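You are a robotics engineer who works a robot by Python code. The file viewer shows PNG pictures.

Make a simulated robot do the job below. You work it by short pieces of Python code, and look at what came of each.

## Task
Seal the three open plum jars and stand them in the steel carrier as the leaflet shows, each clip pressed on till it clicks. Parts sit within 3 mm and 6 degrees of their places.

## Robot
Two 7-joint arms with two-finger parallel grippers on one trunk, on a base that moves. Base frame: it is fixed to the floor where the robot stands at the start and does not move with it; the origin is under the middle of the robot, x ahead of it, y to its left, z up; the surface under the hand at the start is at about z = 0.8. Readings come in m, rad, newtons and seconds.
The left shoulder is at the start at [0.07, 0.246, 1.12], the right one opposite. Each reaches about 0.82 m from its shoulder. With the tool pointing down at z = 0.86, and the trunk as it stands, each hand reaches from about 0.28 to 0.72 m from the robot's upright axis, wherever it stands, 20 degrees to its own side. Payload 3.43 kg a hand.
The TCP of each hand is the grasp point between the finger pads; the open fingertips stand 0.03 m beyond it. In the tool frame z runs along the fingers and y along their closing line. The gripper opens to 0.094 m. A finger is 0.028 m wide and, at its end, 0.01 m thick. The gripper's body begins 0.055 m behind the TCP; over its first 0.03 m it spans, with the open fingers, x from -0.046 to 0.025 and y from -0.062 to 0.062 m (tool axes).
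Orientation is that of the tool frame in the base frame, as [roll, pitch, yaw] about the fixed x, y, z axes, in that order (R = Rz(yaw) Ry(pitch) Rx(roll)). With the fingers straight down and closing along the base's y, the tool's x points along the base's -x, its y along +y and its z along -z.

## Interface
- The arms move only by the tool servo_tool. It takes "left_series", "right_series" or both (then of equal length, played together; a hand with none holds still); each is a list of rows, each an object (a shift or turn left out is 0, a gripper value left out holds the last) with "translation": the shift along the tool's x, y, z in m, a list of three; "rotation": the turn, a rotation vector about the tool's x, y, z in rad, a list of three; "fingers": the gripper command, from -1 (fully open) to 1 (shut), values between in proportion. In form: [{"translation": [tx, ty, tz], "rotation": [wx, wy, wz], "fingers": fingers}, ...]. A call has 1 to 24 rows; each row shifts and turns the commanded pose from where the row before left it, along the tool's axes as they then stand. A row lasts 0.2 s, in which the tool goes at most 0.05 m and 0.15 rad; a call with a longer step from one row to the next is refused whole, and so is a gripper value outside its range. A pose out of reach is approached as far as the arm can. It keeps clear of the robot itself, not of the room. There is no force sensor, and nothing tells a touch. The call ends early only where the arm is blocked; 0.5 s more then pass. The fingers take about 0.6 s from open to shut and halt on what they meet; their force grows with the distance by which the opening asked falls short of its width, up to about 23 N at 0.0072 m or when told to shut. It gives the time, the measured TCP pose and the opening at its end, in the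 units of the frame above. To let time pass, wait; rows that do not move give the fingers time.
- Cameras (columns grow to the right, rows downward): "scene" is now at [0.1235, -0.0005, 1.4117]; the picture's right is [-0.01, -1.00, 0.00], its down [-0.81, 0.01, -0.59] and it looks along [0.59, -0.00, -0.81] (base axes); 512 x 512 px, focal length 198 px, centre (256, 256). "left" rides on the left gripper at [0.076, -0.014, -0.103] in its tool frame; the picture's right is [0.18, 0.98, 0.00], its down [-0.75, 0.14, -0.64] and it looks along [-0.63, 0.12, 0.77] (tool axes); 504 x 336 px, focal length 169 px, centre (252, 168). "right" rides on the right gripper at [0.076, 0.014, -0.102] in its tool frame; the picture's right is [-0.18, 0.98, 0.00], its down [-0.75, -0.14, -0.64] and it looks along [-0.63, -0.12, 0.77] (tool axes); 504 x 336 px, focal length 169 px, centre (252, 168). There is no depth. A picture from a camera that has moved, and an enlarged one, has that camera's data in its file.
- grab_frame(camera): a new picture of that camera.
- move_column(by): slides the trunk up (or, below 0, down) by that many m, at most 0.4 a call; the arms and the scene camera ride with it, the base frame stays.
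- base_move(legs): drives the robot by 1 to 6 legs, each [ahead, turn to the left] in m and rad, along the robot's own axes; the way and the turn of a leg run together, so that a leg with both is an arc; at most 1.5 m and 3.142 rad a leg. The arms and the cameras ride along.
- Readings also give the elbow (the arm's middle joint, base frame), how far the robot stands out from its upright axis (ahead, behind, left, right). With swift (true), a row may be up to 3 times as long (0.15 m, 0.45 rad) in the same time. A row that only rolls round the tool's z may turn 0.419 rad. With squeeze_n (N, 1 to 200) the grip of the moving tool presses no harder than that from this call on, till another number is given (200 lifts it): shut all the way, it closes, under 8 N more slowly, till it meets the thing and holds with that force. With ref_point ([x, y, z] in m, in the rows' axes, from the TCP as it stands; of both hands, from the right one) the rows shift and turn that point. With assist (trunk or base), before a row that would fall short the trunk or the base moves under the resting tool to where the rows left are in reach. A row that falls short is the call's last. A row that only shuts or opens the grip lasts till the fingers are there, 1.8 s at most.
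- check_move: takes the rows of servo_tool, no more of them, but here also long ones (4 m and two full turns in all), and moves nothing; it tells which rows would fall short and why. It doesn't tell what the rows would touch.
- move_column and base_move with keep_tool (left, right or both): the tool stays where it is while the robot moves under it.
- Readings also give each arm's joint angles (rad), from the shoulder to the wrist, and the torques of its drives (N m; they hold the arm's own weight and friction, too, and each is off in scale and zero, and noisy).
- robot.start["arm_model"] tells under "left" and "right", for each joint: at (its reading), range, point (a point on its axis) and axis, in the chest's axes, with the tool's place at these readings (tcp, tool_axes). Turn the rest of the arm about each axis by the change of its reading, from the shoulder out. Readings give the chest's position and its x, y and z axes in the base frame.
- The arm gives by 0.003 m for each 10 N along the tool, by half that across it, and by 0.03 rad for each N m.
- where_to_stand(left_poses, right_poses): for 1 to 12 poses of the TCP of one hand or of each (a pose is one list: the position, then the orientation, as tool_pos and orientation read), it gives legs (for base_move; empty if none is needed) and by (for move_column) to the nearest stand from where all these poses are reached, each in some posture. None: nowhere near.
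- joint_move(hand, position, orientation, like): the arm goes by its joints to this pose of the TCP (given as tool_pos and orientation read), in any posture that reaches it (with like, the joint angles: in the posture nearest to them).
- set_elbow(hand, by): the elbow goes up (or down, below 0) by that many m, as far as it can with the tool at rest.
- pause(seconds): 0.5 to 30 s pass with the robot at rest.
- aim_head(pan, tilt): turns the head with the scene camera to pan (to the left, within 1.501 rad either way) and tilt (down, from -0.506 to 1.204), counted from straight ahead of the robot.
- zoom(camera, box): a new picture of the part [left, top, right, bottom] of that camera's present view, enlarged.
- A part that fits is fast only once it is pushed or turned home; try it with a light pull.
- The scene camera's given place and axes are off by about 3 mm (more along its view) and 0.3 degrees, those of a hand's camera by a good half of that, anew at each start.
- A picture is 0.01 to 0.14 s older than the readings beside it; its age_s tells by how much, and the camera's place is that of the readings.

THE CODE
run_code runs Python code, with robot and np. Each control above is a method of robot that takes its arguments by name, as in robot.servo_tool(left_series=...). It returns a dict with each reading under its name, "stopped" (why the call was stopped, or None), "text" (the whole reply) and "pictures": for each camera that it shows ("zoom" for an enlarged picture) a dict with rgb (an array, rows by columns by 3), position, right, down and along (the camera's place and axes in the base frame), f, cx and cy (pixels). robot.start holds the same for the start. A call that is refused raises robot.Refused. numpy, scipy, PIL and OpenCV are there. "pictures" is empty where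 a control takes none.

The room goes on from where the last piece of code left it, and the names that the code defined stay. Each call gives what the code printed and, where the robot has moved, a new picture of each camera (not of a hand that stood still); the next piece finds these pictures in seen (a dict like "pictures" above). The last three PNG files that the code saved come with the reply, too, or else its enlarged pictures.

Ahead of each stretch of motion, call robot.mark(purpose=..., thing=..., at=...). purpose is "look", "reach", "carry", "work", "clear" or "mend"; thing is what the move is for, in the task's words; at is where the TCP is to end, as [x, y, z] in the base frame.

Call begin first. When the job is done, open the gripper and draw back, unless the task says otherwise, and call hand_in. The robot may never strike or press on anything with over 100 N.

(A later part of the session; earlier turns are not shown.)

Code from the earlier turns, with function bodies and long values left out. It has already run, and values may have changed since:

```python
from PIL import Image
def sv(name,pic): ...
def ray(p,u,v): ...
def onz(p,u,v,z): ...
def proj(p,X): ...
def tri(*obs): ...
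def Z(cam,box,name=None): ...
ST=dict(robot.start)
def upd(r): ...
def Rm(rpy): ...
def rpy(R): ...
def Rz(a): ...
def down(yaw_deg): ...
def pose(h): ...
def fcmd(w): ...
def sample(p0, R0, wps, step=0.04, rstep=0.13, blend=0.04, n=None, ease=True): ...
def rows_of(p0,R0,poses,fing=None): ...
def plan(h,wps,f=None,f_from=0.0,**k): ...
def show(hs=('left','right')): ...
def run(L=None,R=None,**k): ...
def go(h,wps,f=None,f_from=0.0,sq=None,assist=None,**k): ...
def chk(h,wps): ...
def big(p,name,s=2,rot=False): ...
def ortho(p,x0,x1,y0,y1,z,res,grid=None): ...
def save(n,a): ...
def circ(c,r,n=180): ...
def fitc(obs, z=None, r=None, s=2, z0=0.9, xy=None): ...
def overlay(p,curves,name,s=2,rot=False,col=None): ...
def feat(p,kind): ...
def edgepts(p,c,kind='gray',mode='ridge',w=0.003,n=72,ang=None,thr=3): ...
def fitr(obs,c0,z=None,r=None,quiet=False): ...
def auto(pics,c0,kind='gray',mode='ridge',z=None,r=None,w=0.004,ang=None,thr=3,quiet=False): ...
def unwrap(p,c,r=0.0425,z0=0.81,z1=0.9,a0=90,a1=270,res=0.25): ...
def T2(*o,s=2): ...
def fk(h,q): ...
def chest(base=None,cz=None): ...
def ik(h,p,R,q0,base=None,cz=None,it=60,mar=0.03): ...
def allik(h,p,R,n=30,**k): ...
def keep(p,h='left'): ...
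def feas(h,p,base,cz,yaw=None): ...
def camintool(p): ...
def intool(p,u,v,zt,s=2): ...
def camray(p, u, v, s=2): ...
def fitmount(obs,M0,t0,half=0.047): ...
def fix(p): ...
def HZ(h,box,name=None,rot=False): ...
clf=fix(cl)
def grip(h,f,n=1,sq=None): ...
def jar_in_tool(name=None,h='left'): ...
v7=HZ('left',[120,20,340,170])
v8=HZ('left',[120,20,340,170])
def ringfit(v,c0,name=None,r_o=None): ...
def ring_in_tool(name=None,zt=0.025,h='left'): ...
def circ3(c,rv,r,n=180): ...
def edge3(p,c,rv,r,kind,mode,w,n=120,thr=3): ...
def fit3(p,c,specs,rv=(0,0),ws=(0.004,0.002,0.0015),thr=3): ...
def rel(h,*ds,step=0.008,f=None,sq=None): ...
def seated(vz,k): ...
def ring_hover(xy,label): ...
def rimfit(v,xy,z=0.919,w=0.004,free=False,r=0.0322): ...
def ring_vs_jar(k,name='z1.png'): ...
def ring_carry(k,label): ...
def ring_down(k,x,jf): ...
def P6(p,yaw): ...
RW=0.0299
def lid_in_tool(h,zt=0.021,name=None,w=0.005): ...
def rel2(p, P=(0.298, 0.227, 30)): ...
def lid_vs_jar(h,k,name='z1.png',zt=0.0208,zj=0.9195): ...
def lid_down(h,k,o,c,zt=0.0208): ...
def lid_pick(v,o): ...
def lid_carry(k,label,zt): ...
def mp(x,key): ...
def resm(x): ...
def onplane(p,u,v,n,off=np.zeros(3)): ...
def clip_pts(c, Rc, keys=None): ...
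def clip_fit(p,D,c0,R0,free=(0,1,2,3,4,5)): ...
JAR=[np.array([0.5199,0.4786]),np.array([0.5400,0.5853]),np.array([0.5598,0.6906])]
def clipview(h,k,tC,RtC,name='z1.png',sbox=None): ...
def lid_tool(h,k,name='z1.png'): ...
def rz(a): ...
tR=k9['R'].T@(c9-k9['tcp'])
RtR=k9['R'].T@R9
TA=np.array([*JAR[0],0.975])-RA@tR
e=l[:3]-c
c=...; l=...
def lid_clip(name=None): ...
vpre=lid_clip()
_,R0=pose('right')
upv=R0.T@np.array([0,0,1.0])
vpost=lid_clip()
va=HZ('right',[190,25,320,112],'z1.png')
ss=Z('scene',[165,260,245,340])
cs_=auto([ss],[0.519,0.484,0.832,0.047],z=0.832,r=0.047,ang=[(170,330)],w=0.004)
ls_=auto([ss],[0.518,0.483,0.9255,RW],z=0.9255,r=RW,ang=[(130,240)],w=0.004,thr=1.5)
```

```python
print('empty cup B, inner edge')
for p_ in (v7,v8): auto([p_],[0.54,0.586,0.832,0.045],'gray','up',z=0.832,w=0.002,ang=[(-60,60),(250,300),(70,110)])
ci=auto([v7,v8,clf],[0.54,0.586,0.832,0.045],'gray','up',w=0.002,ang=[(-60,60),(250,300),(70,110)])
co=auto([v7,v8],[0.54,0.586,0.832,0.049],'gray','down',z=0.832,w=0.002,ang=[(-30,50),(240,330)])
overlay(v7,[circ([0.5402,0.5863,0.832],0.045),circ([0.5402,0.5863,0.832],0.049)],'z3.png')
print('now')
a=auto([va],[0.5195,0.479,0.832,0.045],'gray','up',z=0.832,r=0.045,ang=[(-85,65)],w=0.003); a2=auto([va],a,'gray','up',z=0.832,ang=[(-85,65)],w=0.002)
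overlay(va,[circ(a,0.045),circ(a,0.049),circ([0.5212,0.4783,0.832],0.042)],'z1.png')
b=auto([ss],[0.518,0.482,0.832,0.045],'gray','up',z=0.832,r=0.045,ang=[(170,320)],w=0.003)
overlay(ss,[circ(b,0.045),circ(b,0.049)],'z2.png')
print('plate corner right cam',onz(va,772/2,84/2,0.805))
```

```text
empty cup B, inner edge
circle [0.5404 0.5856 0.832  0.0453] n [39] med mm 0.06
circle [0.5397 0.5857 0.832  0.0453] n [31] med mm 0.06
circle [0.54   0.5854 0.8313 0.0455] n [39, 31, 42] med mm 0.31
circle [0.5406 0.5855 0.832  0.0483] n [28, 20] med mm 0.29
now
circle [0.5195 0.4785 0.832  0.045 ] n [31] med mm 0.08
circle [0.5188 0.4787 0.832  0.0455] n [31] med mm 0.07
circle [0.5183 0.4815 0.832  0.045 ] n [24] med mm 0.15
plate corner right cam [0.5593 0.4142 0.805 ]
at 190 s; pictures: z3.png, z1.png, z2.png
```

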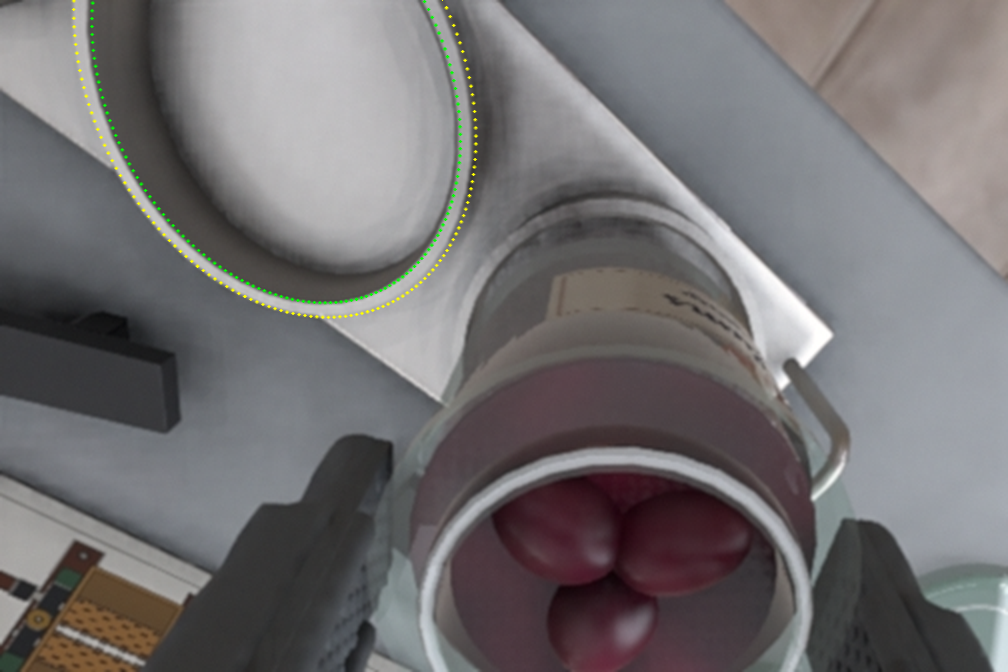

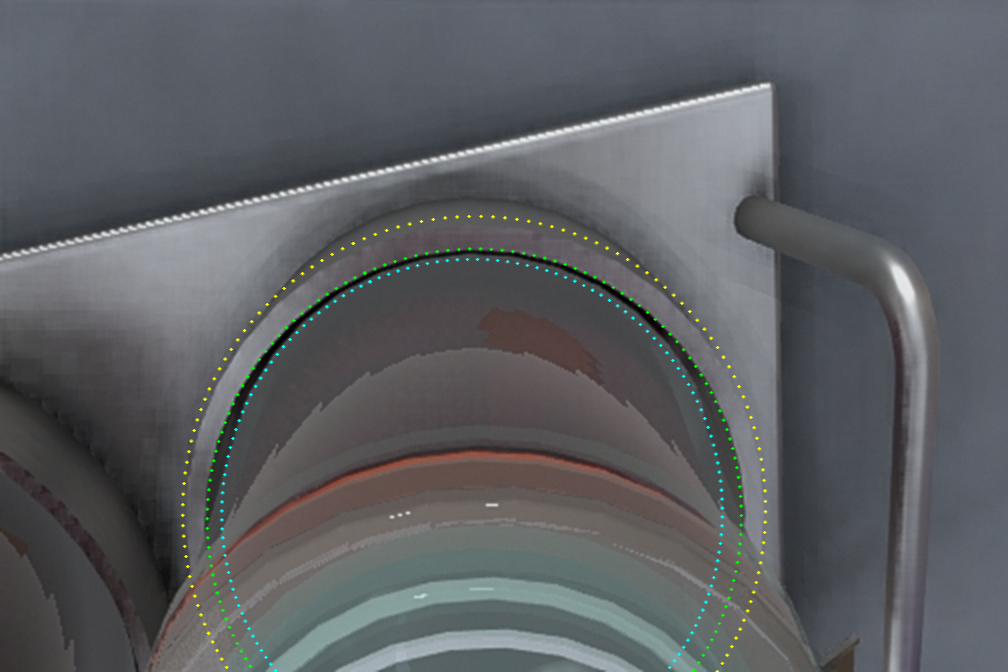

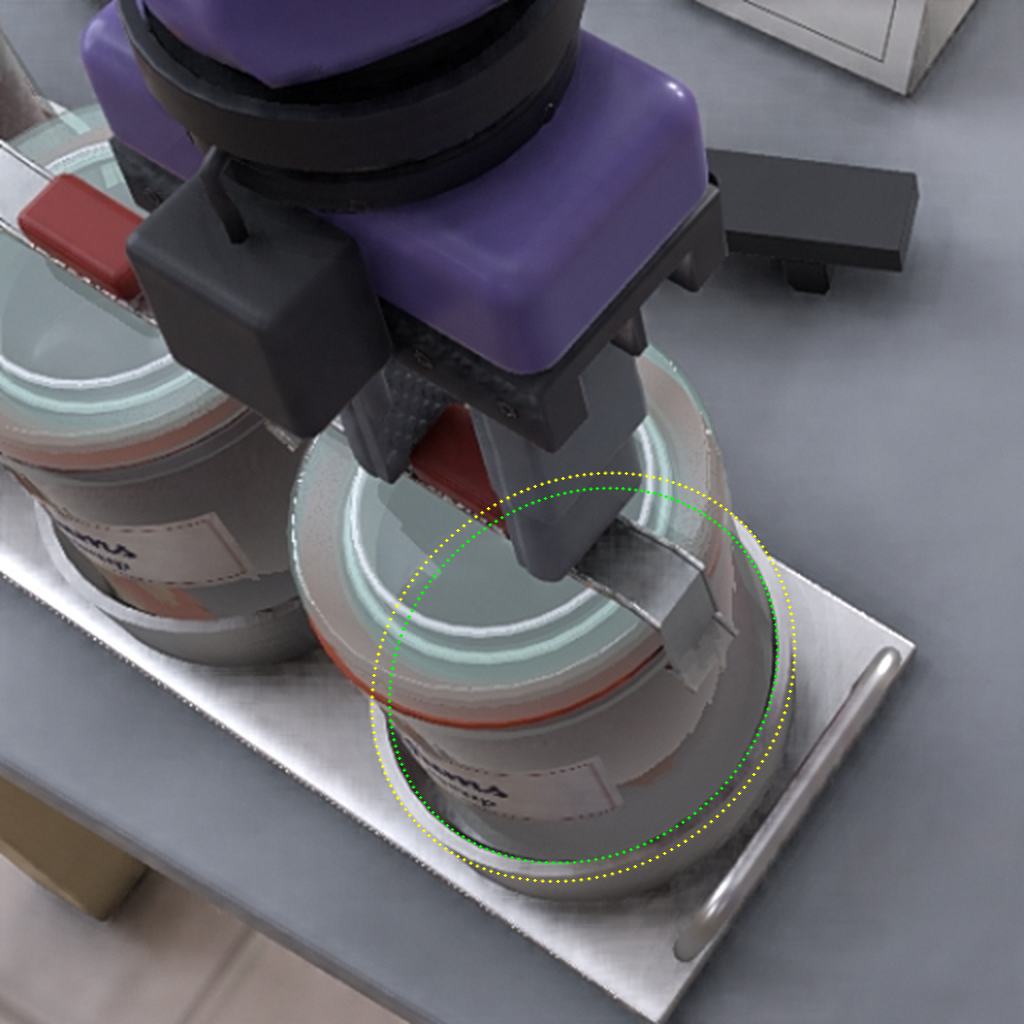

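```python
robot.mark(purpose='mend',thing='near plum jar',at=[0.5232,0.4784,0.962])
_,R0=pose('right'); W=lambda d:{'translation':(R0.T@np.array(d,float)).tolist()}
upd(robot.servo_tool(right_series=[W([0,0,0.004]),W([-0.0006,0,0.0025]),W([-0.0016,0.0002,0]),W([0,0,-0.003]),W([0,0,-0.0035])])); show(['right']); print(ST['right_joint torques'])
vv=lid_clip()
va=HZ('right',[190,25,320,112]); a=auto([va],[0.5195,0.479,0.832,0.0454],'gray','up',z=0.832,r=0.0454,ang=[(-85,65)],w=0.003)
ss=Z('scene',[165,260,245,340],None); b=auto([ss],[0.518,0.482,0.832,0.0454],'gray','up',z=0.832,r=0.0454,ang=[(170,320)],w=0.003); ls_=auto([ss],[0.519,0.482,0.9255,RW],z=0.9255,r=RW,ang=[(130,240)],w=0.003,thr=1.5)
big(va,'z1.png')
```

```text
right [0.5227 0.4776 0.9618] [179.9   6.1 -10.4] open 0.0309 q [ 1.78 -0.    1.49  1.65 -0.76 -1.7  -0.46] elb [0.65 0.16 1.18]
t 191.3 base [0.2484, 0.2366, 0.362] chest [0.2477, 0.2356, 1.1186] stopped None
[17.87, 1.43, 11.81, -1.97, 0.72, 0.23, -0.11]
circle [0.5175 0.4786 0.926  0.0299] n [40] med mm 0.07
lid - clip top [ 0.0002  0.0002 -0.0137]
circle [0.5181 0.4788 0.832  0.0454] n [31] med mm 0.06
circle [0.5185 0.482  0.832  0.0454] n [21] med mm 0.12
circle [0.5176 0.4824 0.9255 0.0299] n [23] med mm 0.05
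at 191 s; pictures: scene, z1.png
```

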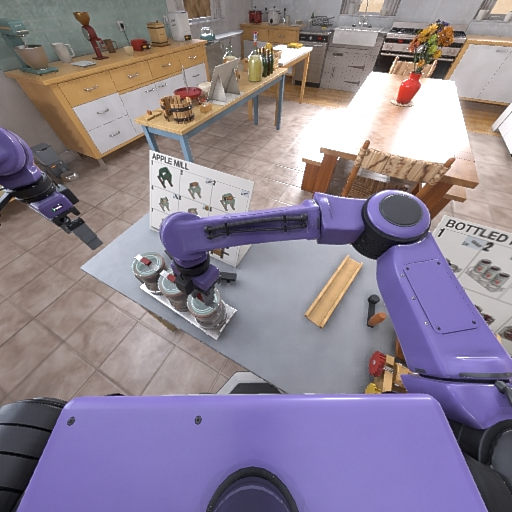

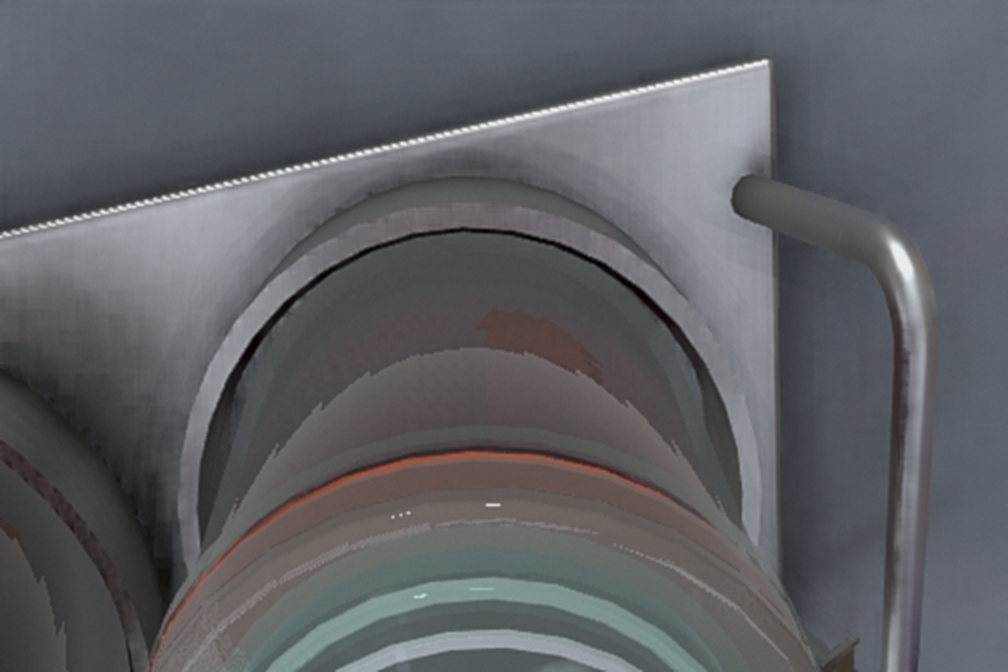

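```python
p0,R0=pose('right')
wp=[([p0[0]+0.004,p0[1],1.04],R0),([0.58,0.36,1.07],R0),([0.63,0.24,1.08],down(150))]
c=chk('right',wp)
if 'every row' in c['text']:
    robot.mark(purpose='clear',thing='clip on the near jar',at=[0.63,0.24,1.08])
    grip('right',fcmd(0.046))
    go('right',wp,step=0.035,blend=0.025,f=-1.0,f_from=0.8)
fs=Z('scene',[125,235,245,355],None); big(fs,'z1.png')
cupS=[];lidS=[]
for k in range(3):
    print('jar',k)
    b=auto([fs],[JAR[k][0]-0.001,JAR[k][1]+0.004,0.832,0.0454],'gray','up',z=0.832,r=0.0454,ang=[(175,250 if k else 320)],w=0.003)
    l=auto([fs],[JAR[k][0]-0.001,JAR[k][1]+0.004,0.9255,RW],z=0.9255,r=RW,w=0.003,thr=1.5); cupS.append(b);lidS.append(l)
print('lid spacing',np.diff(np.array(lidS)[:,:2],axis=0))
save('z2.png',ortho(fs,0.44,0.64,0.40,0.78,0.93,0.0004))
save('z3.png',np.vstack([unwrap(fs,lidS[k],z0=0.83,z1=0.895,a0=130,a1=290) for k in range(3)]))
```

```text
every row is in reach
opening 0.0458
right [0.6319 0.2421 1.079 ] [179.9   0.3 -29.7] open 0.0938 q [ 2.11  0.86  1.5   2.16 -0.41 -2.03 -0.26] elb [ 0.64 -0.09  1.23]
t 194.7 base [0.2484, 0.2366, 0.364] chest [0.2471, 0.2358, 1.1197] stopped None
jar 0
circle [0.5187 0.4821 0.832  0.0454] n [21] med mm 0.09
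circle [0.5178 0.483  0.9255 0.0299] n [67] med mm 0.16
jar 1
circle [0.5389 0.5891 0.832  0.0454] n [10] med mm 0.07
circle [0.5389 0.5889 0.9255 0.0299] n [66] med mm 0.19
jar 2
circle [0.5595 0.6955 0.832  0.0454] n [9] med mm 0.10
circle [0.5594 0.6952 0.9255 0.0299] n [70] med mm 0.19
lid spacing [[0.0211 0.1059]
 [0.0205 0.1063]]
at 195 s; pictures: scene, right, z1.png, z2.png, z3.png
```

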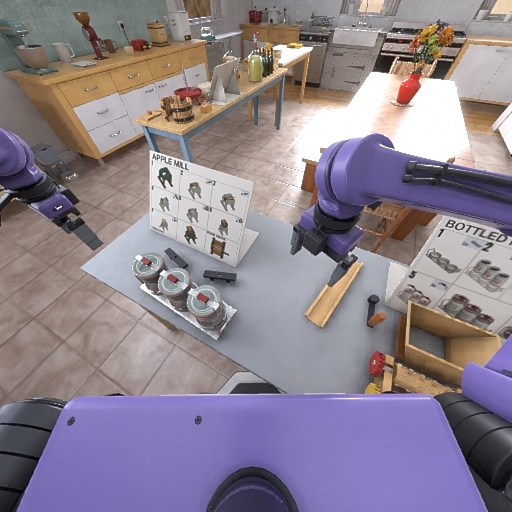

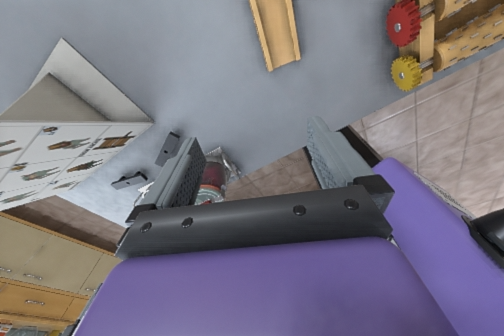

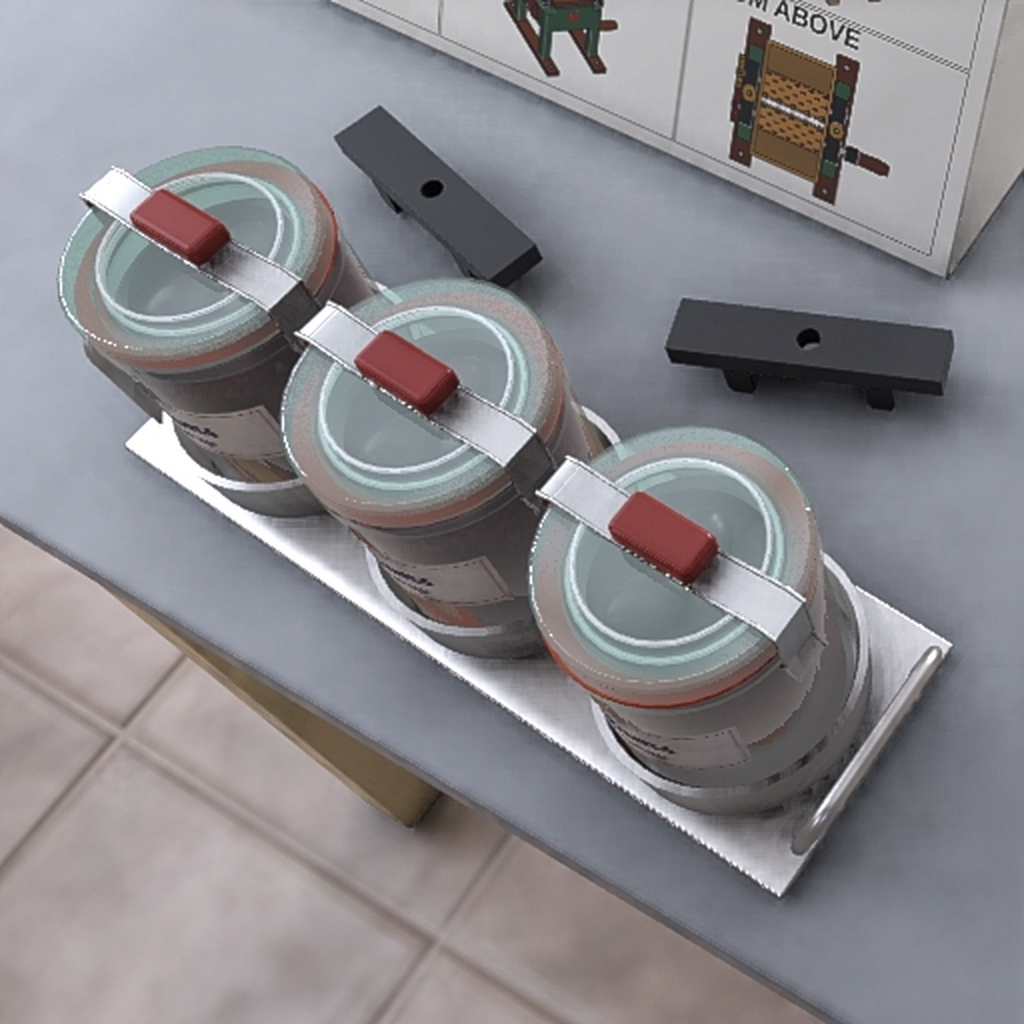

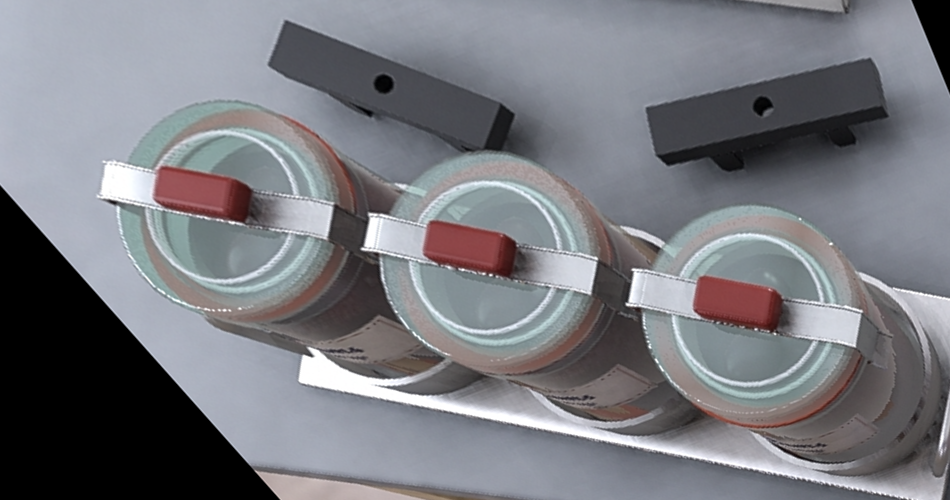

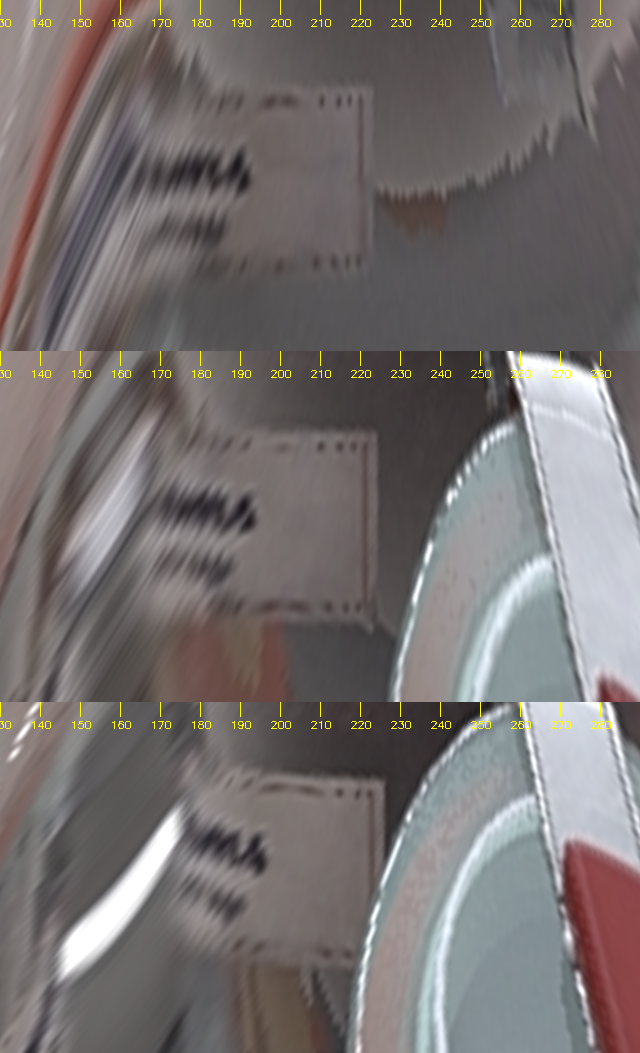

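Request:
hand_in()

```text
Handed in.
```

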